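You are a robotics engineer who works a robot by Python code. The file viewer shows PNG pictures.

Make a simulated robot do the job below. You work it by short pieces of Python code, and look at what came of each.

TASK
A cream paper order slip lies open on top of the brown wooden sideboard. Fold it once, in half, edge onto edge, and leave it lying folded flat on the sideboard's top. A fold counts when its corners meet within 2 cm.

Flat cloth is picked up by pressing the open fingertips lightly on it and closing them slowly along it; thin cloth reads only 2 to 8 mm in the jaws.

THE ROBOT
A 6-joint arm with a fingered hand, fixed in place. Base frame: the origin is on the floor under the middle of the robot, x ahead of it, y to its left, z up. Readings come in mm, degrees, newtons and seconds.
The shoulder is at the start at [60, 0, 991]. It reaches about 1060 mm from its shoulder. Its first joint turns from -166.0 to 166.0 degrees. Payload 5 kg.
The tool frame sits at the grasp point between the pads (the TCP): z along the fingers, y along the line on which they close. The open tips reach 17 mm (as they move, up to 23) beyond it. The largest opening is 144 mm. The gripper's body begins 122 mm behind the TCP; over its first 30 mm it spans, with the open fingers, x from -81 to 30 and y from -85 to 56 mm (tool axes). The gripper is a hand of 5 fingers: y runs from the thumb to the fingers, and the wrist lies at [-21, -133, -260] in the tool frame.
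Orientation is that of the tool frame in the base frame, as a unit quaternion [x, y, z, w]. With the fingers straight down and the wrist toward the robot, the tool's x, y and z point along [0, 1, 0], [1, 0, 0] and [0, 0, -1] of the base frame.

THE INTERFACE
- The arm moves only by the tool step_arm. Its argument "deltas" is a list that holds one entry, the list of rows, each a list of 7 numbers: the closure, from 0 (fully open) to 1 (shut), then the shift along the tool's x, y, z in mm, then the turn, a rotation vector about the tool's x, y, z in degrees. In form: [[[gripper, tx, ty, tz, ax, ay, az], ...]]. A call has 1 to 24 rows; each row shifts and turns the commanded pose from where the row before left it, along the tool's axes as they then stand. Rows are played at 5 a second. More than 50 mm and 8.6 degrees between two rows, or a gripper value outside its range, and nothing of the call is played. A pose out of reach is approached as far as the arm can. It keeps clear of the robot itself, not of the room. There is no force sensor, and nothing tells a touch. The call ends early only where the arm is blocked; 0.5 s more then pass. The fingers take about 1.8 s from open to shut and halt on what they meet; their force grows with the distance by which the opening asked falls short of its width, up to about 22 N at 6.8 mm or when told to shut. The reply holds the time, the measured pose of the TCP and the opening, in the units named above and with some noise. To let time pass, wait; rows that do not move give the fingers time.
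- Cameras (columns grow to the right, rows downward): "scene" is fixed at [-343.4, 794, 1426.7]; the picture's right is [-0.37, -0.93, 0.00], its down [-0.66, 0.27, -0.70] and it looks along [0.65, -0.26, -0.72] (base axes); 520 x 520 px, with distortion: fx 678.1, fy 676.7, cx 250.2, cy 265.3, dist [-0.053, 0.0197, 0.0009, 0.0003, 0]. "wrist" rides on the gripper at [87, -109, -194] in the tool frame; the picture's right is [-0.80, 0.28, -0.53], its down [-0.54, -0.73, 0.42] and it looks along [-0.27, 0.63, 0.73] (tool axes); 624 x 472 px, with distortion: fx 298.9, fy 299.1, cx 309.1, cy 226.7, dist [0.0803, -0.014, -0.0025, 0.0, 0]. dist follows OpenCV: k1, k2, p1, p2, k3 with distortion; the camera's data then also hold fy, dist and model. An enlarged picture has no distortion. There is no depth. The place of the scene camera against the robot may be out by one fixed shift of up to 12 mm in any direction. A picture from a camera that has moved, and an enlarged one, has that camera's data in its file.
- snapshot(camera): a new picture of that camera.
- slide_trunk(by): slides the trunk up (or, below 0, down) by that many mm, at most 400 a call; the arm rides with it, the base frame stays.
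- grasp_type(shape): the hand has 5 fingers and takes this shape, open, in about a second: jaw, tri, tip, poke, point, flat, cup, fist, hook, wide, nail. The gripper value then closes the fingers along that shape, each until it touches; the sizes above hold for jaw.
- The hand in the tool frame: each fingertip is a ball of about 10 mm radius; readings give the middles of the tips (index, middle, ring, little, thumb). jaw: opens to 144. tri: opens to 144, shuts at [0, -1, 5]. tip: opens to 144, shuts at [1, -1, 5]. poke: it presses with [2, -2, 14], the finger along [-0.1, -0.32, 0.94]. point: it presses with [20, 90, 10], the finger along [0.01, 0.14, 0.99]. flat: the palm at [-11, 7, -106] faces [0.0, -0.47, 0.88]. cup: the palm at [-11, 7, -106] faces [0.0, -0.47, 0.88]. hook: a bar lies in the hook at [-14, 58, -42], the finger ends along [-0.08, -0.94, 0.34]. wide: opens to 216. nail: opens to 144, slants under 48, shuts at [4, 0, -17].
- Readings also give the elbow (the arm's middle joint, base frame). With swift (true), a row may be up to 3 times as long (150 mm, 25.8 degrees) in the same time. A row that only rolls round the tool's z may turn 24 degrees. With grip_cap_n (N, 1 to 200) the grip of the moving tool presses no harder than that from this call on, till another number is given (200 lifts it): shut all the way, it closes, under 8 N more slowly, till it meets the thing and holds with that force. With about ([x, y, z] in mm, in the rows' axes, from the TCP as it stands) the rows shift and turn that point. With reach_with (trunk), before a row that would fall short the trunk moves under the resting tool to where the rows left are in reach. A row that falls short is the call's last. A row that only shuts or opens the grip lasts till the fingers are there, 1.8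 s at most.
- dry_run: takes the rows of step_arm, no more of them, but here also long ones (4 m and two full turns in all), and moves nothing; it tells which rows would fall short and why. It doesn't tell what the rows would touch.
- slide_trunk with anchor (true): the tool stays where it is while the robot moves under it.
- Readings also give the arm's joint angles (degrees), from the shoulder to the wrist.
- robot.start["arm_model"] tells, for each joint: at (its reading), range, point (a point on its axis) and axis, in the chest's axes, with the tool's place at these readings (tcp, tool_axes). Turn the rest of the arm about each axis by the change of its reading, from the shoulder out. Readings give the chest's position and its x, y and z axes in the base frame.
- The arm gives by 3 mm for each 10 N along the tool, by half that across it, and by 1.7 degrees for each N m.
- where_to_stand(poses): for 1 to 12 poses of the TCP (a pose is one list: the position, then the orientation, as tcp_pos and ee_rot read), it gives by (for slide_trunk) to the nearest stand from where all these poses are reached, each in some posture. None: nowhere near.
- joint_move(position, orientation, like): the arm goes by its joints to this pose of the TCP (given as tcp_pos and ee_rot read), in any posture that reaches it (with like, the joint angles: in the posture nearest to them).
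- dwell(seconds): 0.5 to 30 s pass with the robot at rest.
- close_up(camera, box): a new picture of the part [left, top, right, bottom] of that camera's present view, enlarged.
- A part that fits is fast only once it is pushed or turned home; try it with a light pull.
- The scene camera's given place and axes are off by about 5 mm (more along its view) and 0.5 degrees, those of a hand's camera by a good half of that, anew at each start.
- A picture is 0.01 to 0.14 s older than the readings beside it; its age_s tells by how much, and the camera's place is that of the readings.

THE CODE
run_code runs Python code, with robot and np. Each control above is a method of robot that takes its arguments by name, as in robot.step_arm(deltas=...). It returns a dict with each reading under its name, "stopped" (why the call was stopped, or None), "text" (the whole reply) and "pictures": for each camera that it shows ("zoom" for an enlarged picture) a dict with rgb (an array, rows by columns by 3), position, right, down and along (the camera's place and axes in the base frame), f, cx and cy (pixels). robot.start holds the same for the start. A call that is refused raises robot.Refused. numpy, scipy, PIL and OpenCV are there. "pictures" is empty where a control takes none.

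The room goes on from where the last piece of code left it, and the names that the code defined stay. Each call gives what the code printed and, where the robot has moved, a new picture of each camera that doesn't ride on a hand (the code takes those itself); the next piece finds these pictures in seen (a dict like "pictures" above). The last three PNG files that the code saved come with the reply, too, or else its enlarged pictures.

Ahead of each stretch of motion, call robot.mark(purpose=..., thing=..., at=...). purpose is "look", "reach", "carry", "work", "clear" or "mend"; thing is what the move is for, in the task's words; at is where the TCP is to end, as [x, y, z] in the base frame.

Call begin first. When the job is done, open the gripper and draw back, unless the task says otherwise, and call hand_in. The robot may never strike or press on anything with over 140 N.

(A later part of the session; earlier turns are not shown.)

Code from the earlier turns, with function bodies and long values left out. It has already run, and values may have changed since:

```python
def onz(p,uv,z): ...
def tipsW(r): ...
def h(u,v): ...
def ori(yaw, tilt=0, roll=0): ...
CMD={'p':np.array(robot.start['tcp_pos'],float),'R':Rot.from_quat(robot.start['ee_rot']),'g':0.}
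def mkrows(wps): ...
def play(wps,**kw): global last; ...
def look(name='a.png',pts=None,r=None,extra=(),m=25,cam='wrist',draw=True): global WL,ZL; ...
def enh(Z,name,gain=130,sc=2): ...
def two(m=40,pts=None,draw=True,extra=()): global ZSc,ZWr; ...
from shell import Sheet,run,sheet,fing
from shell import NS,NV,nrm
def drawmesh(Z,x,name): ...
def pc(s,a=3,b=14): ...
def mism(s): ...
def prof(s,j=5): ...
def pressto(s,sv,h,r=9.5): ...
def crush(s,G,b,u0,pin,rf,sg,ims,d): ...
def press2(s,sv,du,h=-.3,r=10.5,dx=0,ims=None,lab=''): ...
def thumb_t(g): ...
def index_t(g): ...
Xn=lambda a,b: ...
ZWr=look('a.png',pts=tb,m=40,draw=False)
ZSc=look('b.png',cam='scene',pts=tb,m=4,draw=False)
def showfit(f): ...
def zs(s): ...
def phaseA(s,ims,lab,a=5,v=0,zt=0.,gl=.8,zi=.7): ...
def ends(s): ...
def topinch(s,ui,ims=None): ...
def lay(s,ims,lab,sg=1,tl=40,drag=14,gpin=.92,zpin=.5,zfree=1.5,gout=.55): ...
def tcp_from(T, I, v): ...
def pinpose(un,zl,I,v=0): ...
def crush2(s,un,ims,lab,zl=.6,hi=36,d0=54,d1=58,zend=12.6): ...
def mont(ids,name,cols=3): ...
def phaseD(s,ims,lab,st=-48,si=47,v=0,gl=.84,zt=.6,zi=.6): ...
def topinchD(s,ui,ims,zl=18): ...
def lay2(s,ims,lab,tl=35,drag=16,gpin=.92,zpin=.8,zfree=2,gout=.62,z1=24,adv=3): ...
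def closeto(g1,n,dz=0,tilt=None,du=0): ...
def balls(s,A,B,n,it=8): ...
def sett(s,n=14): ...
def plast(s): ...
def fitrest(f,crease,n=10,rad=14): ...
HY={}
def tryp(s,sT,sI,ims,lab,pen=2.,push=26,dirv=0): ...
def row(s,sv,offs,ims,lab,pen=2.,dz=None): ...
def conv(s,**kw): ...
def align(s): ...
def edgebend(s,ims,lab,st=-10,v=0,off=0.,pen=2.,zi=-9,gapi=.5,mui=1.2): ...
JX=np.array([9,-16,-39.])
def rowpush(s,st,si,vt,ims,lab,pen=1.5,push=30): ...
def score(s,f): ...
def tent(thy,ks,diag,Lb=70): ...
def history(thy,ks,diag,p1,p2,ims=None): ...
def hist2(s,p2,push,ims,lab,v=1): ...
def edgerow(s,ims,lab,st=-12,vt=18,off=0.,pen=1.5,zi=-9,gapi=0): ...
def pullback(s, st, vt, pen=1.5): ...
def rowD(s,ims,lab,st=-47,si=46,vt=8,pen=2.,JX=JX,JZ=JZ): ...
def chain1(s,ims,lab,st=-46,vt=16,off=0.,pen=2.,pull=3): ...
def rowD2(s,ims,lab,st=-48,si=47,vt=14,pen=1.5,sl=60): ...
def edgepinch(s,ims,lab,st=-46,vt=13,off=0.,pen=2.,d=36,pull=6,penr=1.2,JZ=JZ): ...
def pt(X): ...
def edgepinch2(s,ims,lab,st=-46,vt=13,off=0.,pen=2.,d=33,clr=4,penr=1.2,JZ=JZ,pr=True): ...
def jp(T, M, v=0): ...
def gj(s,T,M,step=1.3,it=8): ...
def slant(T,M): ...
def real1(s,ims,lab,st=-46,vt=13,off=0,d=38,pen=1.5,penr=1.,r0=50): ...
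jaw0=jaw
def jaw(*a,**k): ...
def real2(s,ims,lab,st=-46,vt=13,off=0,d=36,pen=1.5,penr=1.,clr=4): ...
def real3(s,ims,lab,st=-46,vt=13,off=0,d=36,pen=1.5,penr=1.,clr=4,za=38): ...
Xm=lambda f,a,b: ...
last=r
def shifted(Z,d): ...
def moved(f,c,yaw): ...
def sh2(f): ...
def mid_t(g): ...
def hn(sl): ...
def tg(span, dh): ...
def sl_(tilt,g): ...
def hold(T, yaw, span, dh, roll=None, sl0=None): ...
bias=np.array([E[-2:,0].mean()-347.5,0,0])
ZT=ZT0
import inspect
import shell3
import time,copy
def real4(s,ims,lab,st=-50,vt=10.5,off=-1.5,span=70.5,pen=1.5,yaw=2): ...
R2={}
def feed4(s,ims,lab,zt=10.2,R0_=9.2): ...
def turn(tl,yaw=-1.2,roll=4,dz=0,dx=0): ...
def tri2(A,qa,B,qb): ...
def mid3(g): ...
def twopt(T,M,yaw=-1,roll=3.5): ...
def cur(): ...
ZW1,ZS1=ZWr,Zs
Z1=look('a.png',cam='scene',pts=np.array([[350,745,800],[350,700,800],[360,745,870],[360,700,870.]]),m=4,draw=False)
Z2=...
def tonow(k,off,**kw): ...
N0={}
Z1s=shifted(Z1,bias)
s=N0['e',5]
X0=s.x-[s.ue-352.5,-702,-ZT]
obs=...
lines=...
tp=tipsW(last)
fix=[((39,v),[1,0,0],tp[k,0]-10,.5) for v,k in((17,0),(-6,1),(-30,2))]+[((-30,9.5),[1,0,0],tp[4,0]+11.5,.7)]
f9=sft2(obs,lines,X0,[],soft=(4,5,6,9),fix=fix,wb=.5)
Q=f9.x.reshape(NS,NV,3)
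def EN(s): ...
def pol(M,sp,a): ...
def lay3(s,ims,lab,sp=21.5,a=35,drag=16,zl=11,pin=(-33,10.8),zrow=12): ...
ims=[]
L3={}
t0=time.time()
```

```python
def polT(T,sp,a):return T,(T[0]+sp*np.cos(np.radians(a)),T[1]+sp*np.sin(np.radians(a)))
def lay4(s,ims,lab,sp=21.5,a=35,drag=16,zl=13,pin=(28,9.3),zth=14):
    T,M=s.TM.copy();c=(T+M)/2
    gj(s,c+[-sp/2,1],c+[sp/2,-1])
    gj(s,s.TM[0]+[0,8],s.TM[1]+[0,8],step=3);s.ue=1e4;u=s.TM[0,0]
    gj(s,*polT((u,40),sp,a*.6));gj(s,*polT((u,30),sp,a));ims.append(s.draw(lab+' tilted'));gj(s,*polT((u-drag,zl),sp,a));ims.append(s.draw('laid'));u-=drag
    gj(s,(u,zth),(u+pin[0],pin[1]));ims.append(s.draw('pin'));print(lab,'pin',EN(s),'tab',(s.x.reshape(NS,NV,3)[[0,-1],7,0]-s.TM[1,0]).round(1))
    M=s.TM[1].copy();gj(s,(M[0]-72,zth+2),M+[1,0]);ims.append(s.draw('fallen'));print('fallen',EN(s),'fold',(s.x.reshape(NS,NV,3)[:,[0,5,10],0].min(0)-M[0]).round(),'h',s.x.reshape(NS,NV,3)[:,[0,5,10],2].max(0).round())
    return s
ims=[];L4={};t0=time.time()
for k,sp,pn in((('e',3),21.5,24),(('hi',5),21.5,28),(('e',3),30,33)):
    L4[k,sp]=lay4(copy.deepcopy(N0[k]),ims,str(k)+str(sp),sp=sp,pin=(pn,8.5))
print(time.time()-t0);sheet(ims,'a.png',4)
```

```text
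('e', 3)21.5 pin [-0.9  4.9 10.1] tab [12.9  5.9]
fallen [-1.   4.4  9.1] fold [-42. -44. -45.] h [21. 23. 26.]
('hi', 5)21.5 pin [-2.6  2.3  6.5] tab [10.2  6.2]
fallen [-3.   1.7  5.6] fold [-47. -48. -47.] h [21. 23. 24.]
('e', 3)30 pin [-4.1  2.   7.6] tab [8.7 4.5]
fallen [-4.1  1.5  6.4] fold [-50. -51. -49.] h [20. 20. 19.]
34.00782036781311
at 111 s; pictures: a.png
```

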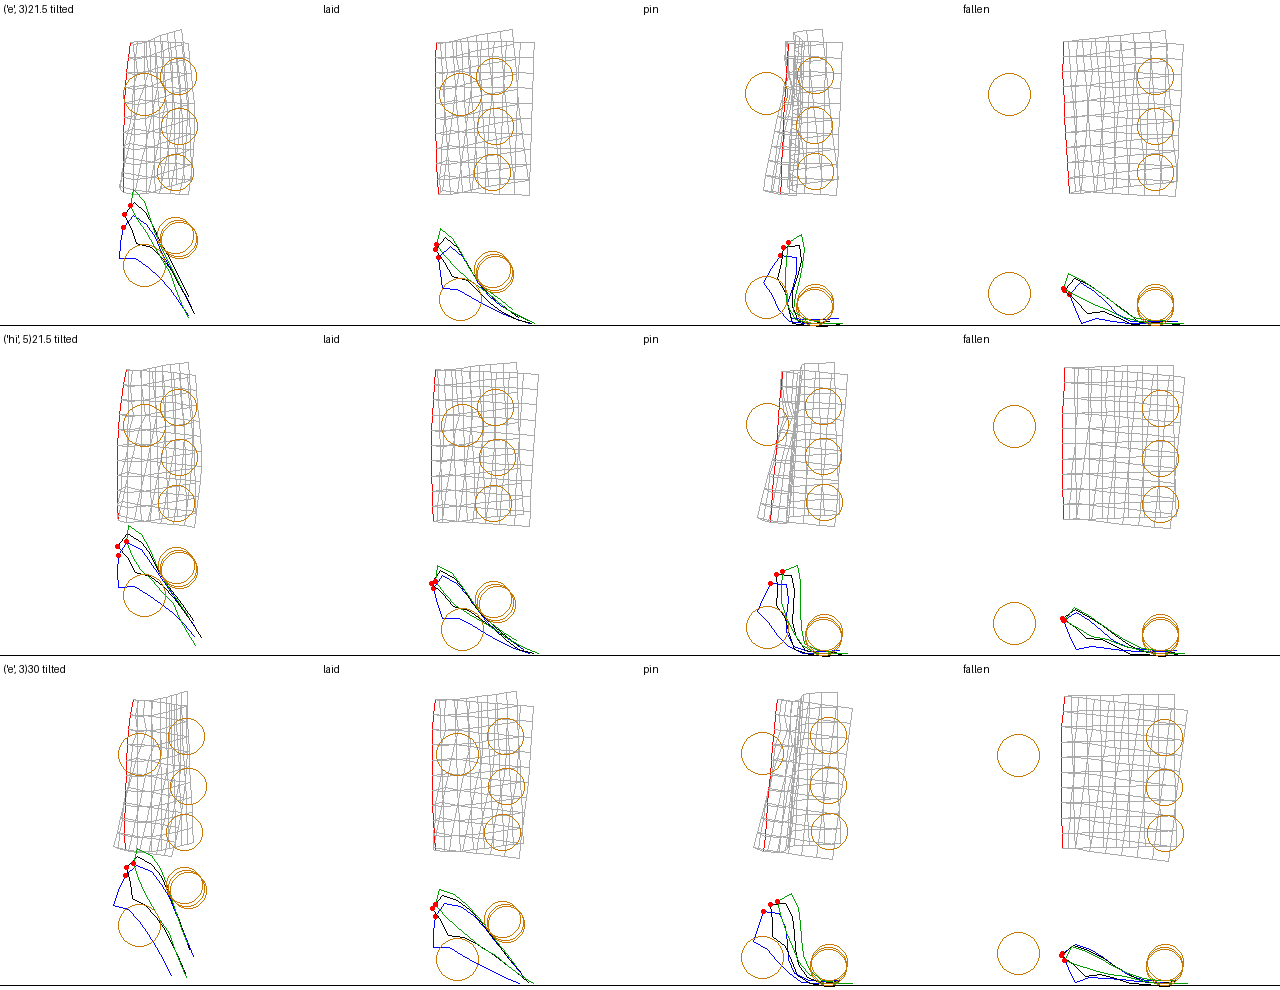

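```python
def free(s,n=25):
    s.F=None;s.v=0*s.x
    for _ in range(n):s.step([])
def XX(s):return s.x.reshape(NS,NV,3)
def thumbpress(s,ims,lab,d=47,zp=11.3):
    M=s.TM[1].copy();gj(s,(M[0]-66,42),M,step=3);gj(s,(M[0]-d+2,42),M,step=3);gj(s,(M[0]-d,24),M);ims.append(s.draw(lab+' half'));gj(s,(M[0]-d,zp),M);ims.append(s.draw('pressed'))
    print(lab,'thumb',EN(s),'fold',(XX(s)[:,[0,5,7,10],0].min(0)-M[0]).round());pc(s,4,12)
def liftoff(s,ims):
    A=s.TM.copy();gj(s,A[0]+[0,12],A[1]+[3,14]);gj(s,A[0]+[0,40],A[1]+[12,48],step=2.5);free(s);ims.append(s.draw('free'));print('free',mism(s),EN(s))
def rowpress(s,ims,dx=7,dv=0,zp=9.3,sp=60):
    X=XX(s);uf=np.mean(X[:,[1,5,9],0].min(0));s.vt=X[8,5,1]+15+dv;s.F=None;s.TM=np.array([[uf+dx-sp,55],[uf+dx,48]])
    gj(s,(uf+dx-sp,20),(uf+dx,zp+8),step=1.6);gj(s,(uf+dx-sp,16),(uf+dx,zp));ims.append(s.draw('row'));pc(s,4,12)
    gj(s,(uf+dx-sp,50),(uf+dx-4,44),step=2);free(s);ims.append(s.draw('free'));print('free',mism(s),EN(s))
ims=[];P4={};t0=time.time()
for k in L4:
    s=P4[k]=copy.deepcopy(L4[k]);thumbpress(s,ims,str(k));liftoff(s,ims);rowpress(s,ims)
print(time.time()-t0);sheet(ims,'a.png',5)
```

```text
(('e', 3), 21.5) thumb [-1.   4.   8.7] fold [-52. -51. -50. -49.]
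[[ -2. -33.  79. -10. 100.  45.   0.   0.]
 [  0. -16.  76. -11. 107.  43.   0.   0.]
 [  0.  -7.  66.  -9. 129.  34.   0.  11.]
 [  0.  -1.  41.  -3. 125.  71.  -8.   0.]
 [  0.  -5.  38.  -0. 111.  95. -18.   0.]]
free [31.2 30.6 32.6] [-0.8  1.3  4.1]
[[ -2. -33.  75. -10. 124.  45.   0.   0.]
 [  0. -16.  68. -11. 129.  43.   0.   0.]
 [  0.  -7.  57.  -9. 132.  34.   0.  11.]
 [  0.  -1.  41.  -3. 131.  47.  -9.   0.]
 [  0.  -5.  38.  -0. 131.  53. -19.   0.]]
free [ 3.6  3.2 18.2] [-3.2 -2.  -0.9]
(('hi', 5), 21.5) thumb [-2.1  1.4  4.7] fold [-57. -54. -53. -51.]
[[  0. -33.  60. -10. 106.  43.   0.   0.]
 [  0. -16.  54. -10. 103.  38.   0.   0.]
 [  0.  -5.  45. -15. 128.  39.   0.   2.]
 [  0.  -8.  -9.  -7. 118.  61.  -5.   0.]
 [  0.   0.  41.  -3.  99.  79. -17.   0.]]
free [20.9 21.6 23.6] [1.6 4.  5.7]
[[  0. -33.  60. -10. 124.  43.   0.   0.]
 [  0. -16.  54. -10. 130.  38.   0.   0.]
 [  0.  -5.  45. -15. 132.  39.   0.   2.]
 [  0.  -8.  -9.  -7. 131.  47.  -5.   0.]
 [  0.   0.  41.  -3. 131.  53. -17.   0.]]
free [ 8.8 12.4 12.6] [0.2 1.7 2.9]
(('e', 3), 30) thumb [-3.9  1.3  5.9] fold [-59. -57. -55. -52.]
[[ -2. -33.  70.  -3. 111.  30.   0.   0.]
 [  0. -16.  61. -11. 125.  33.   0.   0.]
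 [  0.  -7.  50.  -9. 126.  41.   0.   0.]
 [  0.  -1.  41.  -3. 118.  52.   0.   0.]
 [  0.  -5.  38.  -0.  97.  71.   0.   0.]]
free [ 4.3  3.7 13.8] [-3.2 -0.9  1.5]
[[ -2. -33.  70.  -3. 121.  30.   0.   0.]
 [  0. -16.  61. -11. 128.  33.   0.   0.]
 [  0.  -7.  50.  -9. 132.  41.   0.   0.]
 [  0.  -1.  41.  -3. 131.  46.   0.   0.]
 [  0.  -5.  38.  -0. 130.  57.   0.   0.]]
free [ 3.9  2.7 12.7] [-3.  -1.1  0.8]
64.35420656204224
at 111 s; pictures: a.png
```

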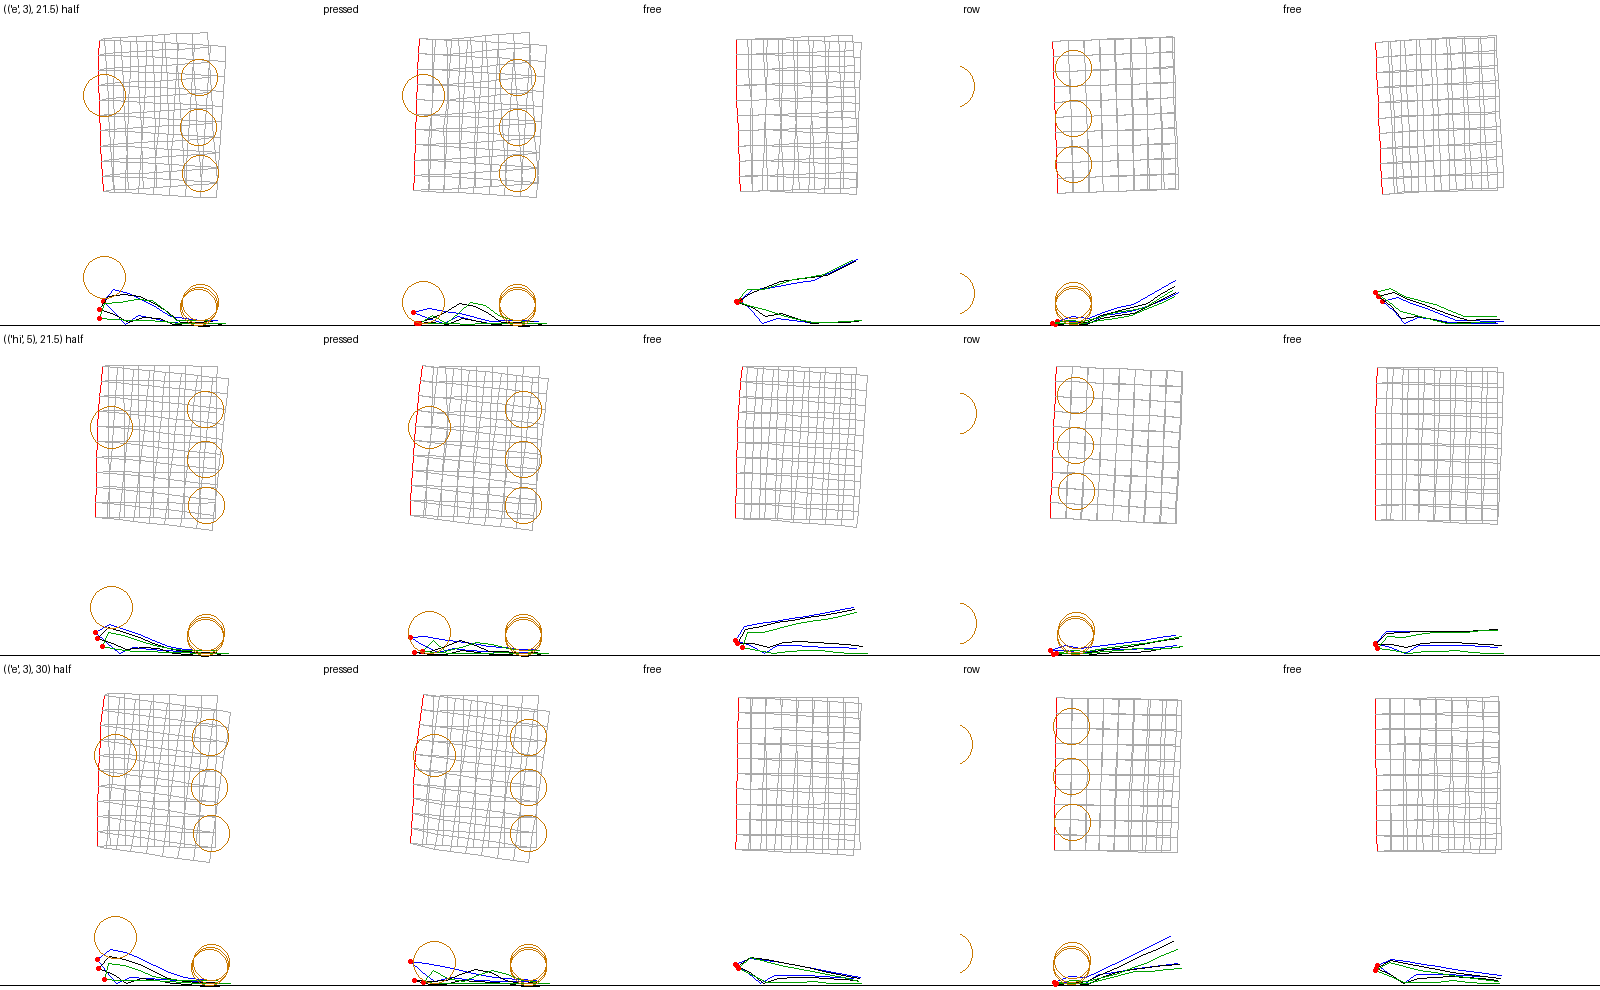

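```python
jaw_balls=jaw
def lay5(s,ims,lab,sp=31,a=36,drag=34,zl=15,zp=10.5,adv=0):
    T,M=s.TM.copy();c=(T+M)/2
    gj(s,c+[-sp/2,.7],c+[sp/2,-.7])
    gj(s,s.TM[0]+[0,8],s.TM[1]+[0,8],step=3);s.ue=1e4;u=s.TM[0,0]
    gj(s,*polT((u,38),sp,a*.6),step=2);gj(s,*polT((u,30),sp,a),step=2);ims.append(s.draw(lab+' tilted'));gj(s,*polT((u-drag,zl),sp,a));ims.append(s.draw('laid'));u-=drag
    m0=s.TM[1,0]
    gj(s,*polT((u-3-adv/2,zl),sp,a/2));gj(s,*polT((u-6-adv,zl),sp,-np.degrees(np.arcsin((zl-zp)/sp))));ims.append(s.draw('pin'));print(lab,'pin',EN(s),'tab',(XX(s)[[0,-1]][:,[1,4,7],0]-s.TM[1,0]).round(1).tolist())
    M=s.TM[1].copy();gj(s,(M[0]-72,zl+2),M+[1,0]);ims.append(s.draw('fallen'));print('fallen',EN(s),'fold',(XX(s)[:,[0,5,10],0].min(0)-M[0]).round(),'h',XX(s)[:,[0,5,10],2].max(0).round())
    return s
jaw=jaw0
ims=[];L5={};t0=time.time()
for k,sp,adv in((('e',3),31,0),(('hi',5),31,0),(('e',3),26,0),(('e',3),31,8)):
    s=copy.deepcopy(N0[k]);s.F=None;L5[k,sp,adv]=lay5(s,ims,str(k)+str(sp),sp=sp,adv=adv)
print(time.time()-t0);sheet(ims,'a.png',4)
for x,y,tl,yw in((250,725,-36,0),(250,725,-36,-5),(220,730,-36,0),(200,730,25,0)):
    R=ori(yw,tl,4);print(x,y,tl,yw,robot.dry_run(deltas=[mkrows([((x,y,830),R,1.)])])['text'][:150])
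```

```text
('e', 3)31 pin [-0.5  5.2 10. ] tab [[9.5, 11.3, 13.0], [8.9, 7.2, 5.8]]
fallen [1.6 5.4 8.6] fold [-41. -46. -49.] h [21. 17. 13.]
('hi', 5)31 pin [ 2.8  6.8 10.3] tab [[13.4, 14.0, 14.7], [9.7, 7.7, 6.2]]
fallen [2.9 6.6 9.6] fold [-43. -46. -47.] h [20. 22. 23.]
('e', 3)26 pin [-0.8  4.5  9.6] tab [[10.2, 12.0, 14.0], [9.9, 8.6, 7.6]]
fallen [-1.   4.1  8.7] fold [-44. -44. -42.] h [21. 21. 21.]
('e', 3)31 pin [-0.1  5.2 10.1] tab [[11.5, 13.2, 14.8], [10.5, 9.0, 7.5]]
fallen [-0.6  4.3  8.8] fold [-44. -45. -43.] h [21. 20. 19.]
53.994290828704834
250 725 -36 0 every row is in reach
fingertips at the last pose, as now bent (base frame): [[267.0, 736.0, 837.0], [270.0, 712.0, 836.0], [264.0, 688.0, 836.0], [25
250 725 -36 -5 every row is in reach
fingertips at the last pose, as now bent (base frame): [[268.0, 735.0, 837.0], [268.0, 711.0, 836.0], [260.0, 687.0, 836.0], [25
220 730 -36 0 every row is in reach
fingertips at the last pose, as now bent (base frame): [[237.0, 741.0, 837.0], [240.0, 717.0, 836.0], [234.0, 693.0, 836.0], [22
200 730 25 0 every row is in reach
fingertips at the last pose, as now bent (base frame): [[214.0, 741.0, 819.0], [215.0, 717.0, 817.0], [212.0, 693.0, 822.0], [22
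at 111 s; pictures: scene, a.png
```

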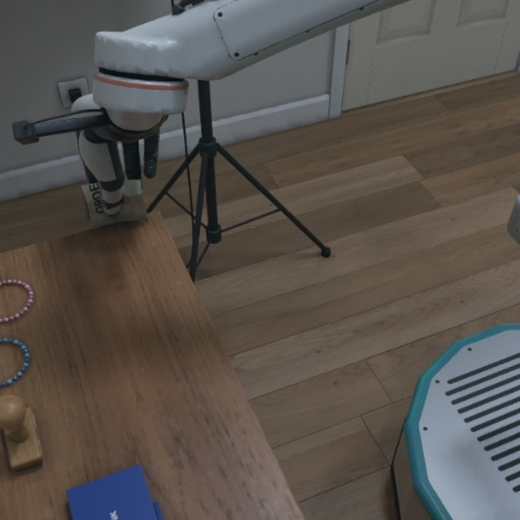

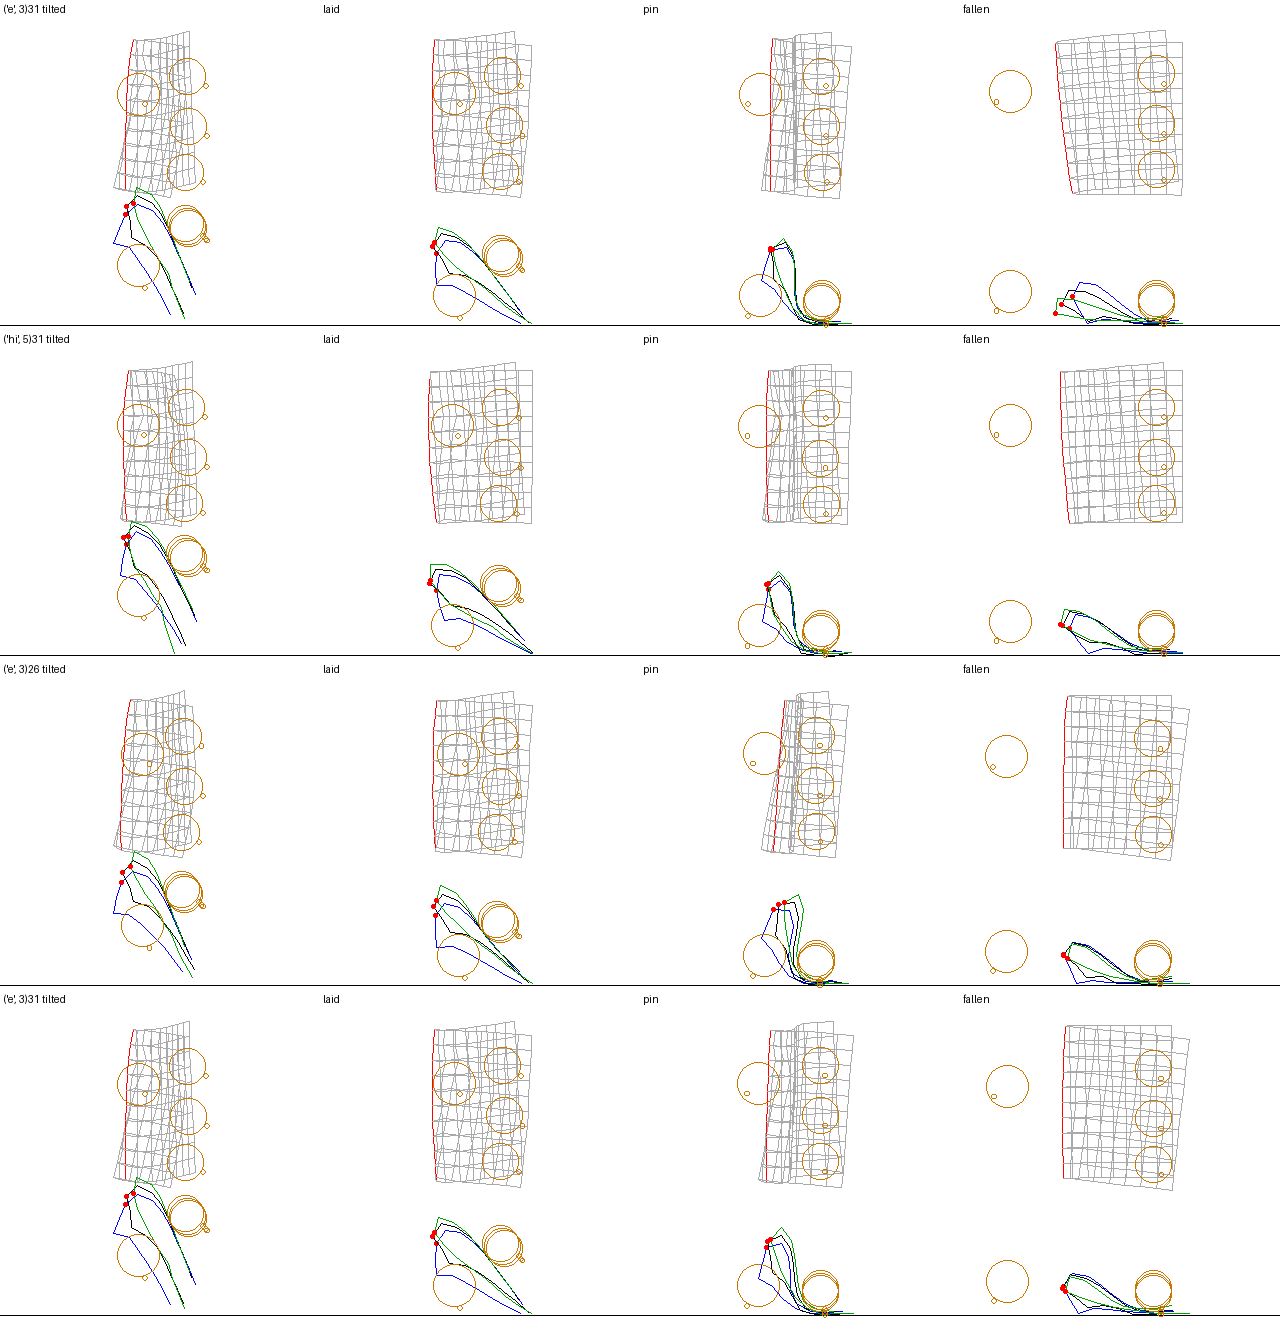

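```python
TTa=np.array([0.3,-13.9,2.9])
def atT(T,tl,g=1.,yaw=-1,roll=3.5,tt=None):
    R=ori(yaw,tl,roll);return (np.array(T,float)-R.apply(TTa if tt is None else tt),R,g)
print(CMD['p']+CMD['R'].apply(TTa))
path=[((336,709.5,838),-3),((331,711,842),-6),((322,713,843.5),-11),((311,715.5,842.5),-17),((299,718,840),-23),((288,720,837),-28.5),((278,721.3,833.5),-33),((269,722,829.5),-35.5),((260,722,825),-36),((252,722,821),-36),((245,722,817.7),-36),((240,722,815.7),-36)]
wps=[atT(T,t) for T,t in path]
d=robot.dry_run(deltas=[mkrows(wps)])['text'];print(d)
assert d.startswith('every row')
print('camera at end',wps[-1][0]+wps[-1][1].apply([87,-109,-194]))
robot.mark(purpose='carry',thing='cream paper order slip',at=[float(x) for x in wps[-1][0]])
r=play(wps,grip_cap_n=4);print(tipsW(r).round(1),r['fingertips'])
box=np.array([[215,675,800],[215,760,800],[295,675,800],[295,760,800],[215,760,850],[215,675,850.]])
two(m=25,pts=box,draw=False);enh(ZWr,'a.png',150);enh(ZSc,'b.png',150)
```

```text
[337.3 709.1 833.8]
every row is in reach
fingertips at the last pose, as now bent (base frame): [[267.0, 732.0, 833.0], [269.0, 708.0, 833.0], [263.0, 684.0, 832.0], [255.0, 662.0, 847.0], [241.0, 725.0, 816.0]]
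camera at end [ 45.8 799.9 923.1]
t 113.3 tcp [249.3, 724.4, 826.8] err [-0.2  3.   0.6] [0.1 0.3 0.2] gap 17.5 g 1.0 stopped None
   index [8.5, 17.3, 4.3] thumb [0.3, -13.9, 2.9] | world [265.7 732.8 833.9] [239.7 725.1 816.3]
[[265.7 732.8 833.9]
 [266.4 709.4 832.4]
 [262.2 684.5 833. ]
 [253.8 662.9 846.8]
 [239.7 725.1 816.3]] [[8.5, 17.3, 4.3], [-15.0, 17.4, 4.7], [-39.7, 14.8, 0.3], [-60.4, 16.4, -17.0], [0.3, -13.9, 2.9]]
at 113 s; pictures: scene, a.png, b.png
```

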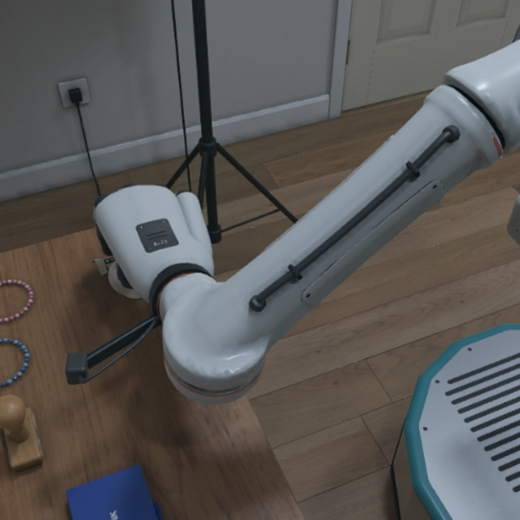

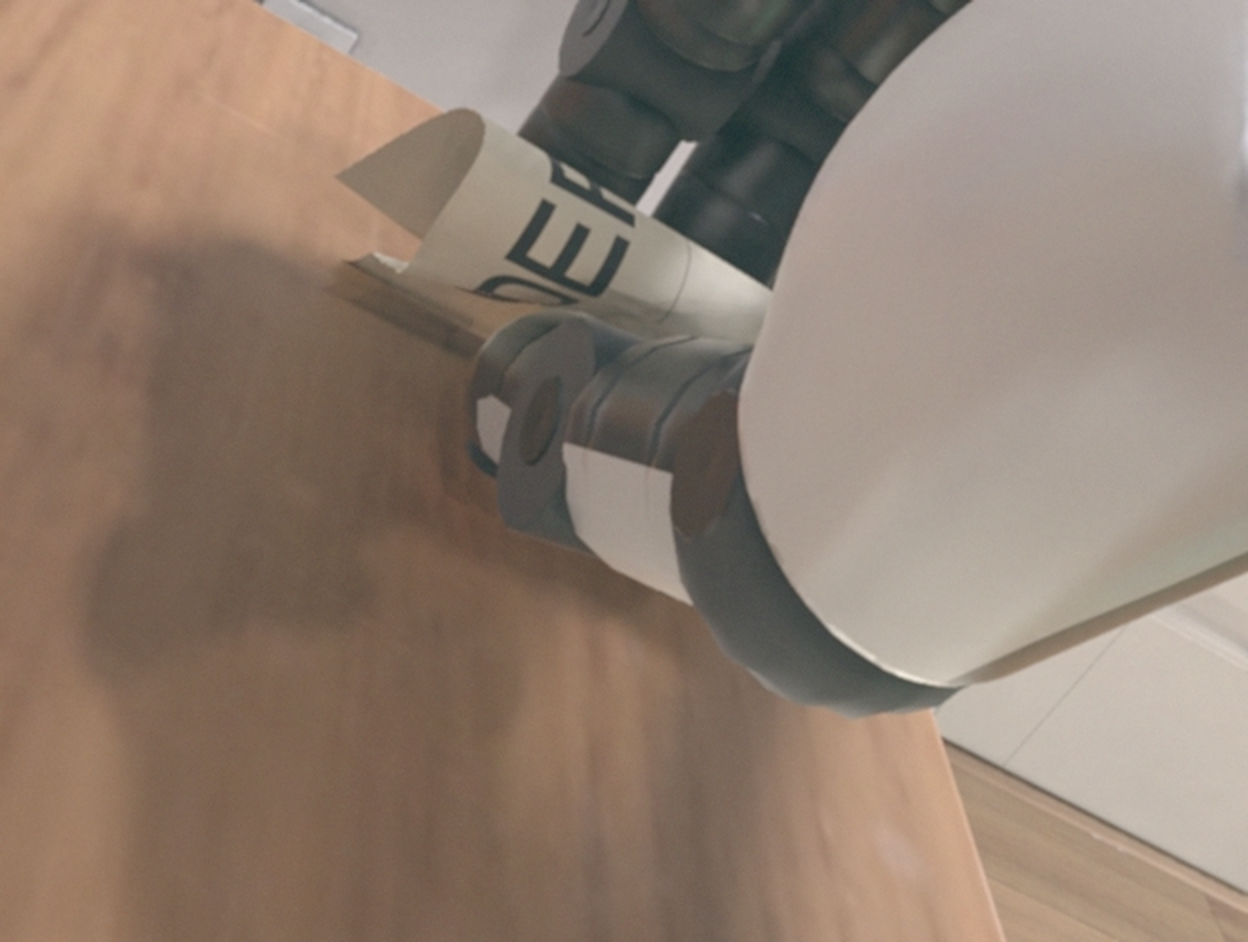

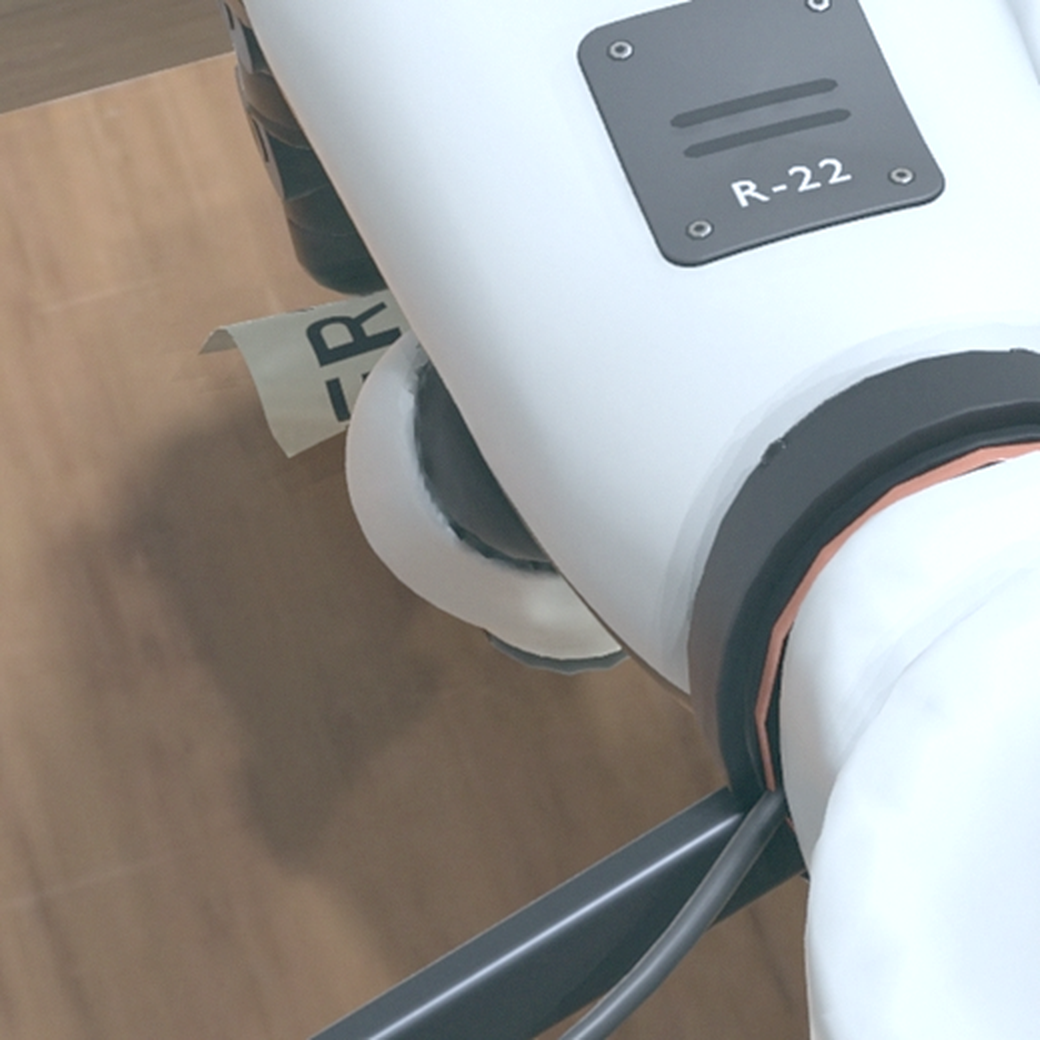

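```python
Zs=shifted(ZSc,bias)
print('+s far',tri2(ZWr,(338,177),Zs,(199,354)),'B',tri2(ZWr,(405,272),Zs,(289,457)),'crest',tri2(ZWr,(465,109),Zs,(222,327)))
print('-s far on top',onz(ZWr,h(345,262),801), '+s far on top',onz(ZWr,h(338,177),801),onz(Zs,h(199,354),801))
ZW1,ZS1=ZWr,Zs
Z1=look('a.png',cam='scene',pts=np.array([[235,775,800],[235,730,800],[285,775,830],[285,730,830.]]),m=4,draw=False);enh(Z1,'a.png',110)
Z2=look('b.png',cam='wrist',pts=np.array([[235,765,800],[285,775,800],[250,765,840],[250,700,840.],[235,720,800]]),m=8,draw=False);enh(Z2,'b.png',150)
```

```text
+s far (array([270. , 756.4, 816.3]), np.float64(0.4)) B (array([235.4, 749.7, 826. ]), np.float64(0.4)) crest (array([245.1, 753.3, 844.3]), np.float64(1.3))
-s far on top [278.2 746.6 801. ] +s far on top [302.2 750.  801. ] [285.6 755.7 801. ]
at 113 s; pictures: a.png, b.png
```

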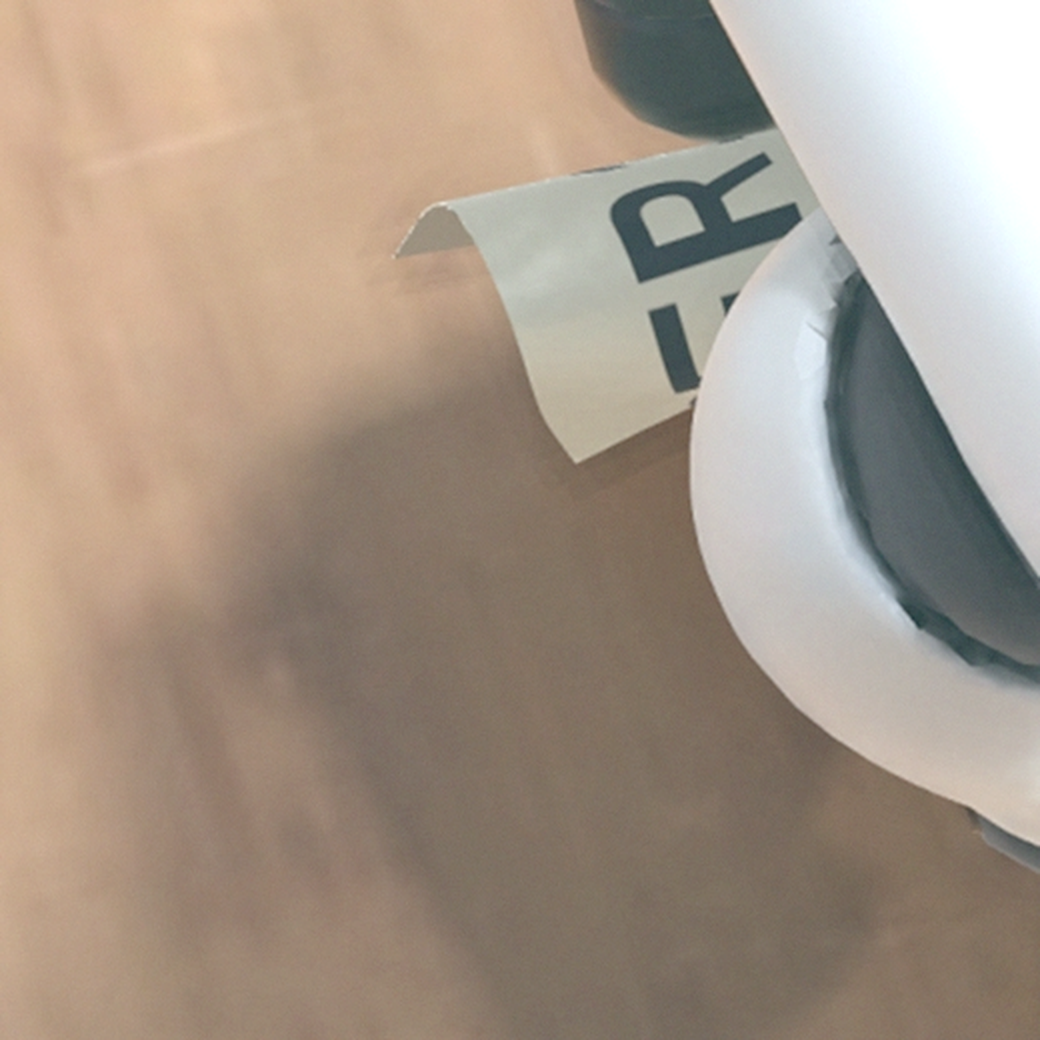

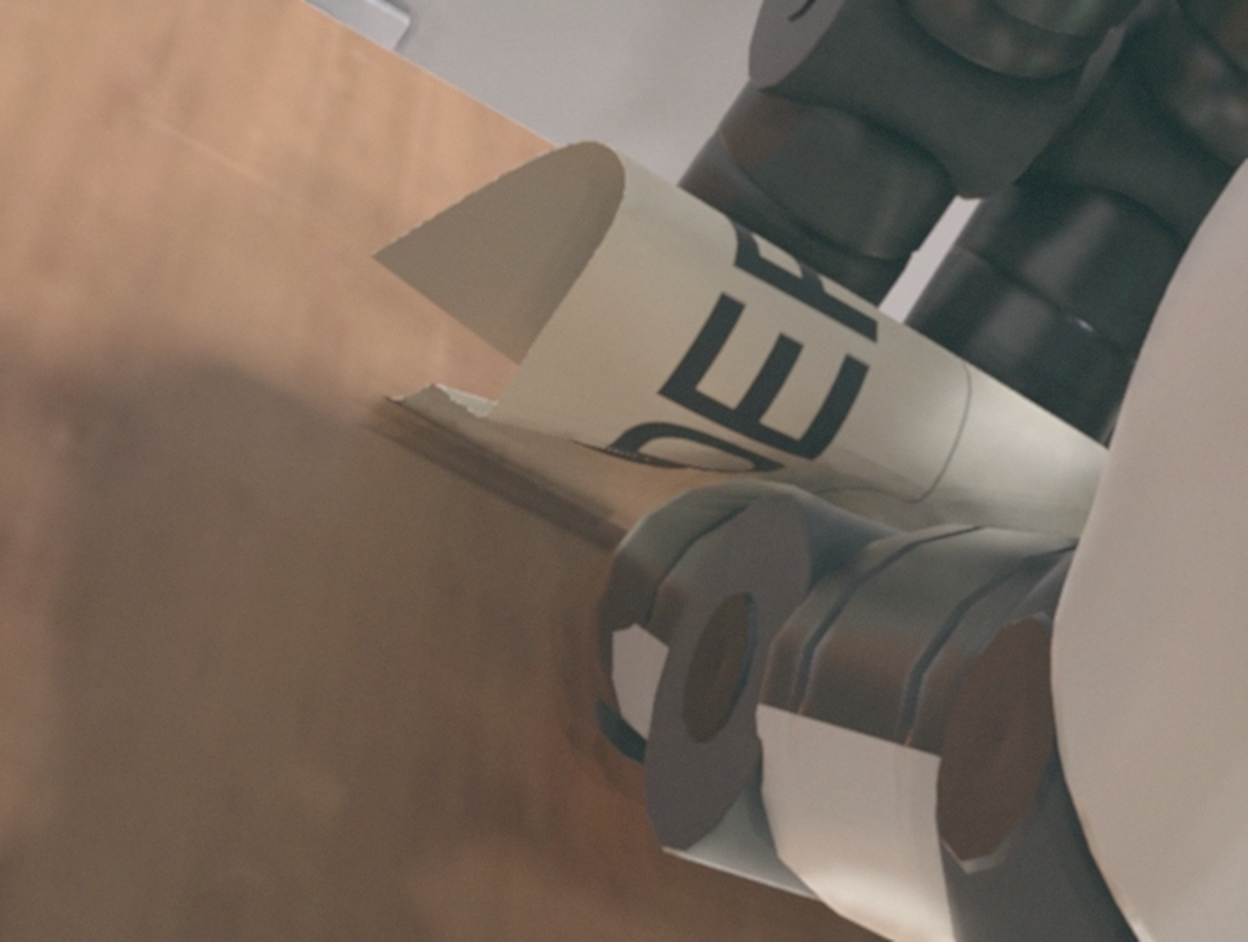

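```python
Z1s=shifted(Z1,bias)
print('E tl',tri2(Z2,(660,392),Z1s,(672,392)),'E tr',tri2(Z2,(723,292),Z1s,(648,309)),'R tl',tri2(Z2,(735,264),Z1s,(638,283)),'R bl',tri2(Z2,(876,343),Z1s,(803,221)))
jaw=jaw_balls
s=copy.deepcopy(N0['e',3]);T,M=s.TM.copy();s.F=None
gj(s,T+[0,8],M+[0,8],step=3);s.ue=1e4;u=T[0]
gj(s,*polT((u,38),31,20),step=2);gj(s,*polT((u,30),31,35),step=2);gj(s,*polT((u-34,16),31,33));Slaid=s
X0=s.x+[240-s.TM[0,0],725-s.vt,ZT]
Q=X0.reshape(NS,NV,3);print(Q[:,[0,5,10]][:,:,[0,2]].transpose(1,2,0).round(0).reshape(6,-1)-np.array([240,800]*3)[:,None])
obs=[(Z2,(374,256),(63.5,38.1)),(Z1s,(394,257),(63.5,38.1)),(Z2,(387,400),(-63.5,38.1)),(Z2,(660,392),(-3.2,28)),(Z1s,(672,392),(-3.2,28)),(Z2,(723,292),(5.3,28)),(Z1s,(648,309),(5.3,28)),(Z2,(820,459),(-3.2,16.3)),(Z2,(867,365),(5.3,16.3)),(Z2,(735,264),(8.2,28)),(Z1s,(638,283),(8.2,28)),(Z2,(876,343),(8.2,16.3)),(Z1s,(803,221),(8.2,16.3))]
lines=[(Z2,q,38.1) for q in[(450,205),(530,158),(590,141),(622,165),(618,205),(570,285),(520,365),(490,412),(465,397),(437,384),(410,394)]]+[(Z1s,q,38.1) for q in[(420,218),(445,204),(470,235),(505,305),(530,385),(555,435),(577,462)]]+[(Z2,q,9.1) for q in[(968,370),(966,420),(948,462),(922,498)]]
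tp=tipsW(last);nn=np.array([np.cos(.7),0,np.sin(.7)])
fix=[((-63.5,v),[0,0,1],801,.7) for v in(38,0)]+[((40,v),nn,tp[k]@nn-10,.3) for v,k in((17,0),(-6,1),(-30,2))]+[((-28,10),nn,tp[4]@nn+11.5,.3)]
f10=sft2(obs,lines,X0,[],soft=(4,5,6),fix=fix,wb=.7)
Q=f10.x.reshape(NS,NV,3);print(Q[:,[0,5,10]][:,:,[0,2]].transpose(1,2,0).round(0).reshape(6,-1)-np.array([240,800]*3)[:,None]);print(Q[[0,9,16]][:,[0,10],1].round())
pc(f10,1,16)
drawmesh(Z2,f10.x,'a.png');drawmesh(Z1s,f10.x,'b.png')
```

```text
E tl (array([228.3, 742.7, 837.3]), np.float64(0.4)) E tr (array([228.1, 743.1, 846.1]), np.float64(0.1)) R tl (array([229. , 743.3, 847.9]), np.float64(0.1)) R bl (array([230.9, 731.2, 847.4]), np.float64(0.4))
[[38. 30. 23. 17.  9.  2. -6. -6. -6. -1.  6. 13. 18. 23. 28. 33. 38.]
 [ 1.  4.  8. 12. 15. 19. 18. 26. 34. 40. 39. 34. 28. 22. 16. 10.  4.]
 [39. 33. 27. 21. 15.  8.  0. -4. -9. -4.  4. 10. 15. 20. 24. 29. 34.]
 [ 1.  7. 12. 17. 22. 25. 26. 33. 39. 45. 43. 38. 32. 26. 19. 13.  7.]
 [39. 32. 26. 20. 13.  7.  2. -4. -9. -6.  1.  7. 12. 17. 22. 27. 31.]
 [ 1.  5. 10. 15. 20. 25. 30. 36. 42. 50. 47. 42. 36. 30. 23. 17. 11.]]
rms 0.37
[[ 27.  21.  15.   9.   3.  -4. -11. -13. -13.  -7.   1.   7.  10.  14.  18.  22.  26.]
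 [  0.   5.  10.  15.  21.  25.  29.  37.  45.  49.  48.  42.  35.  28.  21.  14.   8.]
 [ 32.  26.  20.  14.   8.   1.  -6. -12. -14.  -9.  -1.   6.  11.  15.  19.  24.  28.]
 [  1.   6.  12.  17.  22.  26.  29.  35.  43.  49.  49.  45.  39.  32.  25.  19.  12.]
 [ 36.  30.  23.  17.  10.   3.  -5. -10. -12. -11.  -3.   3.  10.  14.  20.  25.  30.]
 [  2.   6.  11.  15.  19.  23.  26.  32.  40.  47.  50.  45.  41.  35.  29.  23.  17.]]
[[672. 747.]
 [677. 753.]
 [681. 756.]]
[[ -0.  -0.  -0.  -8.  -3.  35.  20.  47.  48.  31.  12.   4.  -4.  -1.  -1.]
 [ -0.  -0.  -0.  -9.  -7.  29.  23.  49.  50.  29.  16.   6.  -2.  -2.  -1.]
 [ -0.  -0.   0.  -8. -10.  21.  22.  54.  51.  29.  17.   7.  -2.  -1.  -0.]
 [ -0.   0.  -0.  -4.   0.   6.  35.  56.  51.  32.  14.   8.  -2.   0.  -0.]
 [ -0.  -1.  -4.  -3.  -0.   9.  20.  37.  58.  40.  -9.   9.  -3.  -0.  -0.]]
at 113 s; pictures: a.png, b.png
```

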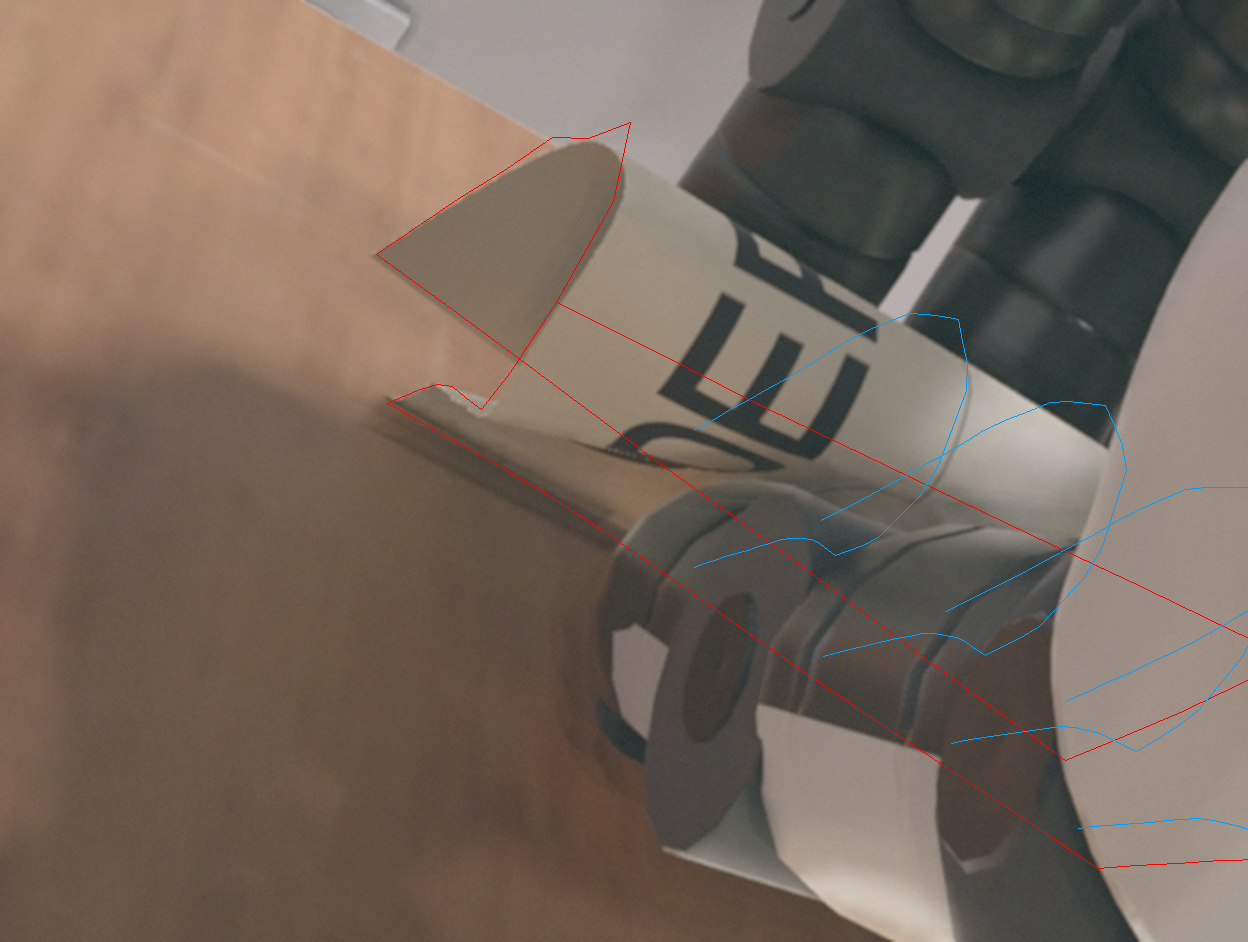

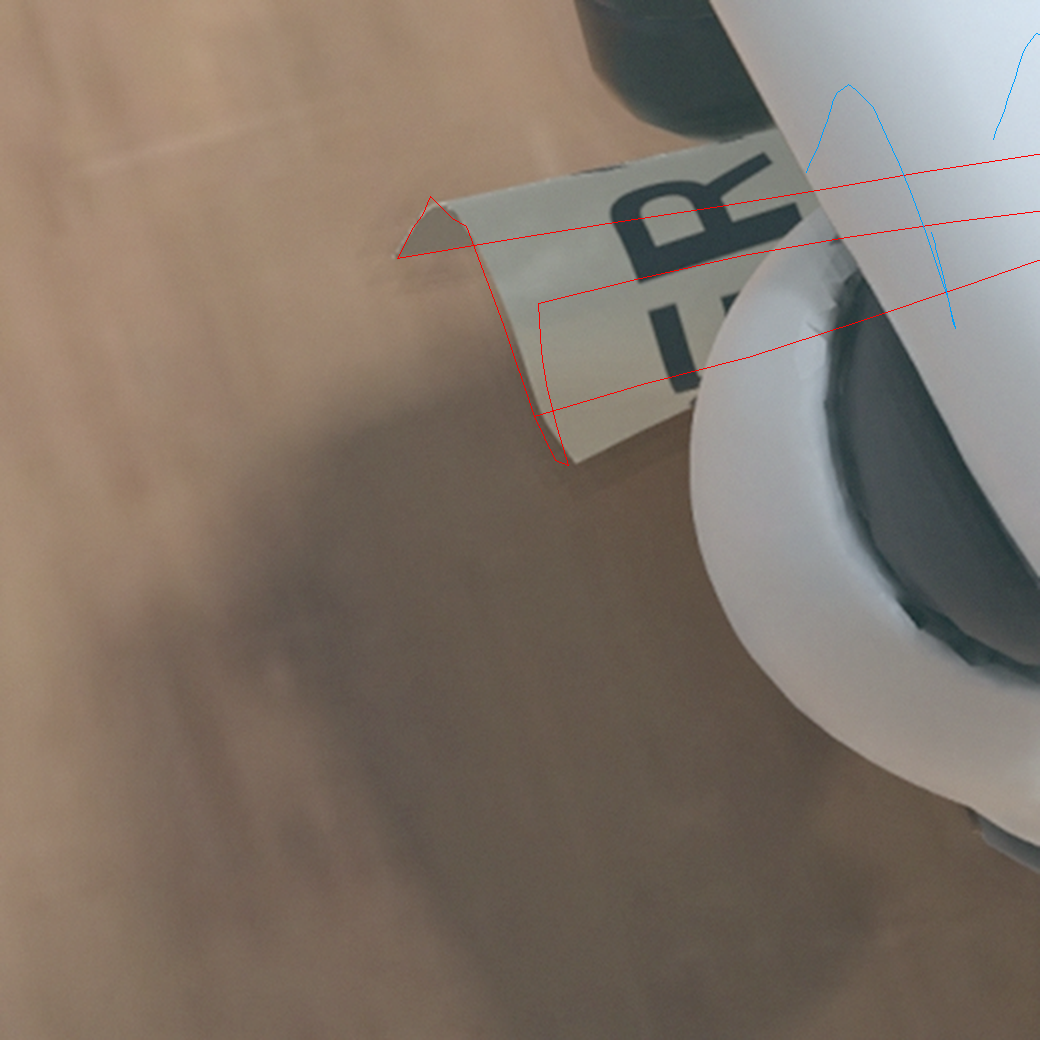

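```python
def fromfit(f,base,TM,vt,**kw):
    s=copy.deepcopy(base);s.x=f.x-[0,0,ZT];s.x[:,2]=np.maximum(s.x[:,2],.6);s.ue=1e4;s.vt=vt;s.F=None;s.v=0*s.x
    for k,v in kw.items():setattr(s,k,v)
    th=s.th0.copy();s.TM=np.array(TM,float);ty=s.thy0.copy();s.thy0=ty*5
    for _ in range(10):s.step(jaw(*jp(*s.TM,vt),mu=s.muf),8);s.v=0*s.x
    s.thy0=ty;s.th0=th
    for _ in range(6):s.step(jaw(*jp(*s.TM,vt),mu=s.muf),8);s.v=0*s.x
    return s
def shp(s,u=240):print(XX(s)[:,[0,5,10]][:,:,[0,2]].transpose(1,2,0).round(0).reshape(6,-1)-np.array([u,0]*3)[:,None])
jaw=jaw0
B0=fromfit(f10,Slaid,[[239.7,16.2],[266,32.8]],725);shp(B0);print(XX(B0)[[0,16]][:,[0,10],1].round());pc(B0,4,13)
def pin6(s,ims,lab,sp=31,adv=8,zl=15,zp=10.5,sp2=None):
    u=s.TM[0,0];sp2=sp2 or sp
    gj(s,*polT((u-3-adv/2,zl),(sp+sp2)/2,17));ims.append(s.draw(lab));gj(s,*polT((u-6-adv,zl),sp2,-np.degrees(np.arcsin((zl-zp)/sp2))));ims.append(s.draw('pin'));print(lab,'pin',EN(s),'tab',(XX(s)[[0,-1]][:,[1,4,7],0]-s.TM[1,0]).round(1).tolist())
    M=s.TM[1].copy();gj(s,(M[0]-72,zl+2),M+[1,0]);ims.append(s.draw('fallen'));print('fallen',EN(s),'fold',(XX(s)[:,[0,5,10],0].min(0)-M[0]).round(),'h',XX(s)[:,[0,5,10],2].max(0).round())
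    return s
ims=[];L6={};t0=time.time()
for sp2,adv in((31,8),(22,14),(40,16)):
    ims.append(B0.draw('now'));L6[sp2,adv]=pin6(copy.deepcopy(B0),ims,str((sp2,adv)),sp2=sp2,adv=adv)
print(time.time()-t0);sheet(ims,'a.png',4)
```

```text
[[ 24.  19.  13.   8.   2.  -4. -12. -11. -10.  -4.   4.   9.  14.  17.  20.  23.  26.]
 [  1.   6.  12.  17.  23.  28.  29.  37.  45.  51.  49.  43.  37.  29.  22.  15.   8.]
 [ 30.  24.  19.  13.   8.   1.  -7. -10. -12.  -7.   1.   7.  12.  16.  19.  22.  26.]
 [  1.   7.  13.  18.  23.  28.  30.  37.  45.  51.  50.  45.  39.  32.  25.  18.  11.]
 [ 34.  28.  23.  17.  11.   5.  -1.  -7. -11. -10.  -2.   5.  10.  14.  18.  21.  24.]
 [  1.   6.  11.  17.  22.  27.  32.  37.  44.  52.  51.  47.  42.  35.  28.  20.  13.]]
[[671. 746.]
 [681. 757.]]
[[ -2. -33.  86. -10.   0.  30.   0.   0.   0.]
 [  0. -16.  82. -11.  14.  33.   0.   0.   0.]
 [  0.  -7.  73.  -9.  36.  42.   0.   0.   0.]
 [  0.  -1.  41.  -2.  34.  52.   0.   0.   0.]
 [  0.  -5.  38.  -0.  24.  71.   0.   0.   0.]]
(31, 8) pin [-2.2  4.8 11.3] tab [[4.8, 6.8, 8.8], [5.6, 3.4, 1.0]]
fallen [-2.4  5.  11.9] fold [-46. -47. -47.] h [22. 24. 26.]
(22, 14) pin [ 2.1  8.4 14. ] tab [[9.3, 10.4, 11.3], [5.9, 3.0, 0.5]]
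fallen [ 2.8  9.2 15.1] fold [-40. -45. -50.] h [22. 22. 22.]
(40, 16) pin [-6.6  0.4  7.6] tab [[-0.1, 1.8, 4.2], [4.9, 2.1, 0.9]]
fallen [-7.1 -0.8  5.3] fold [-52. -52. -51.] h [24. 23. 23.]
22.192516803741455
at 113 s; pictures: a.png
```

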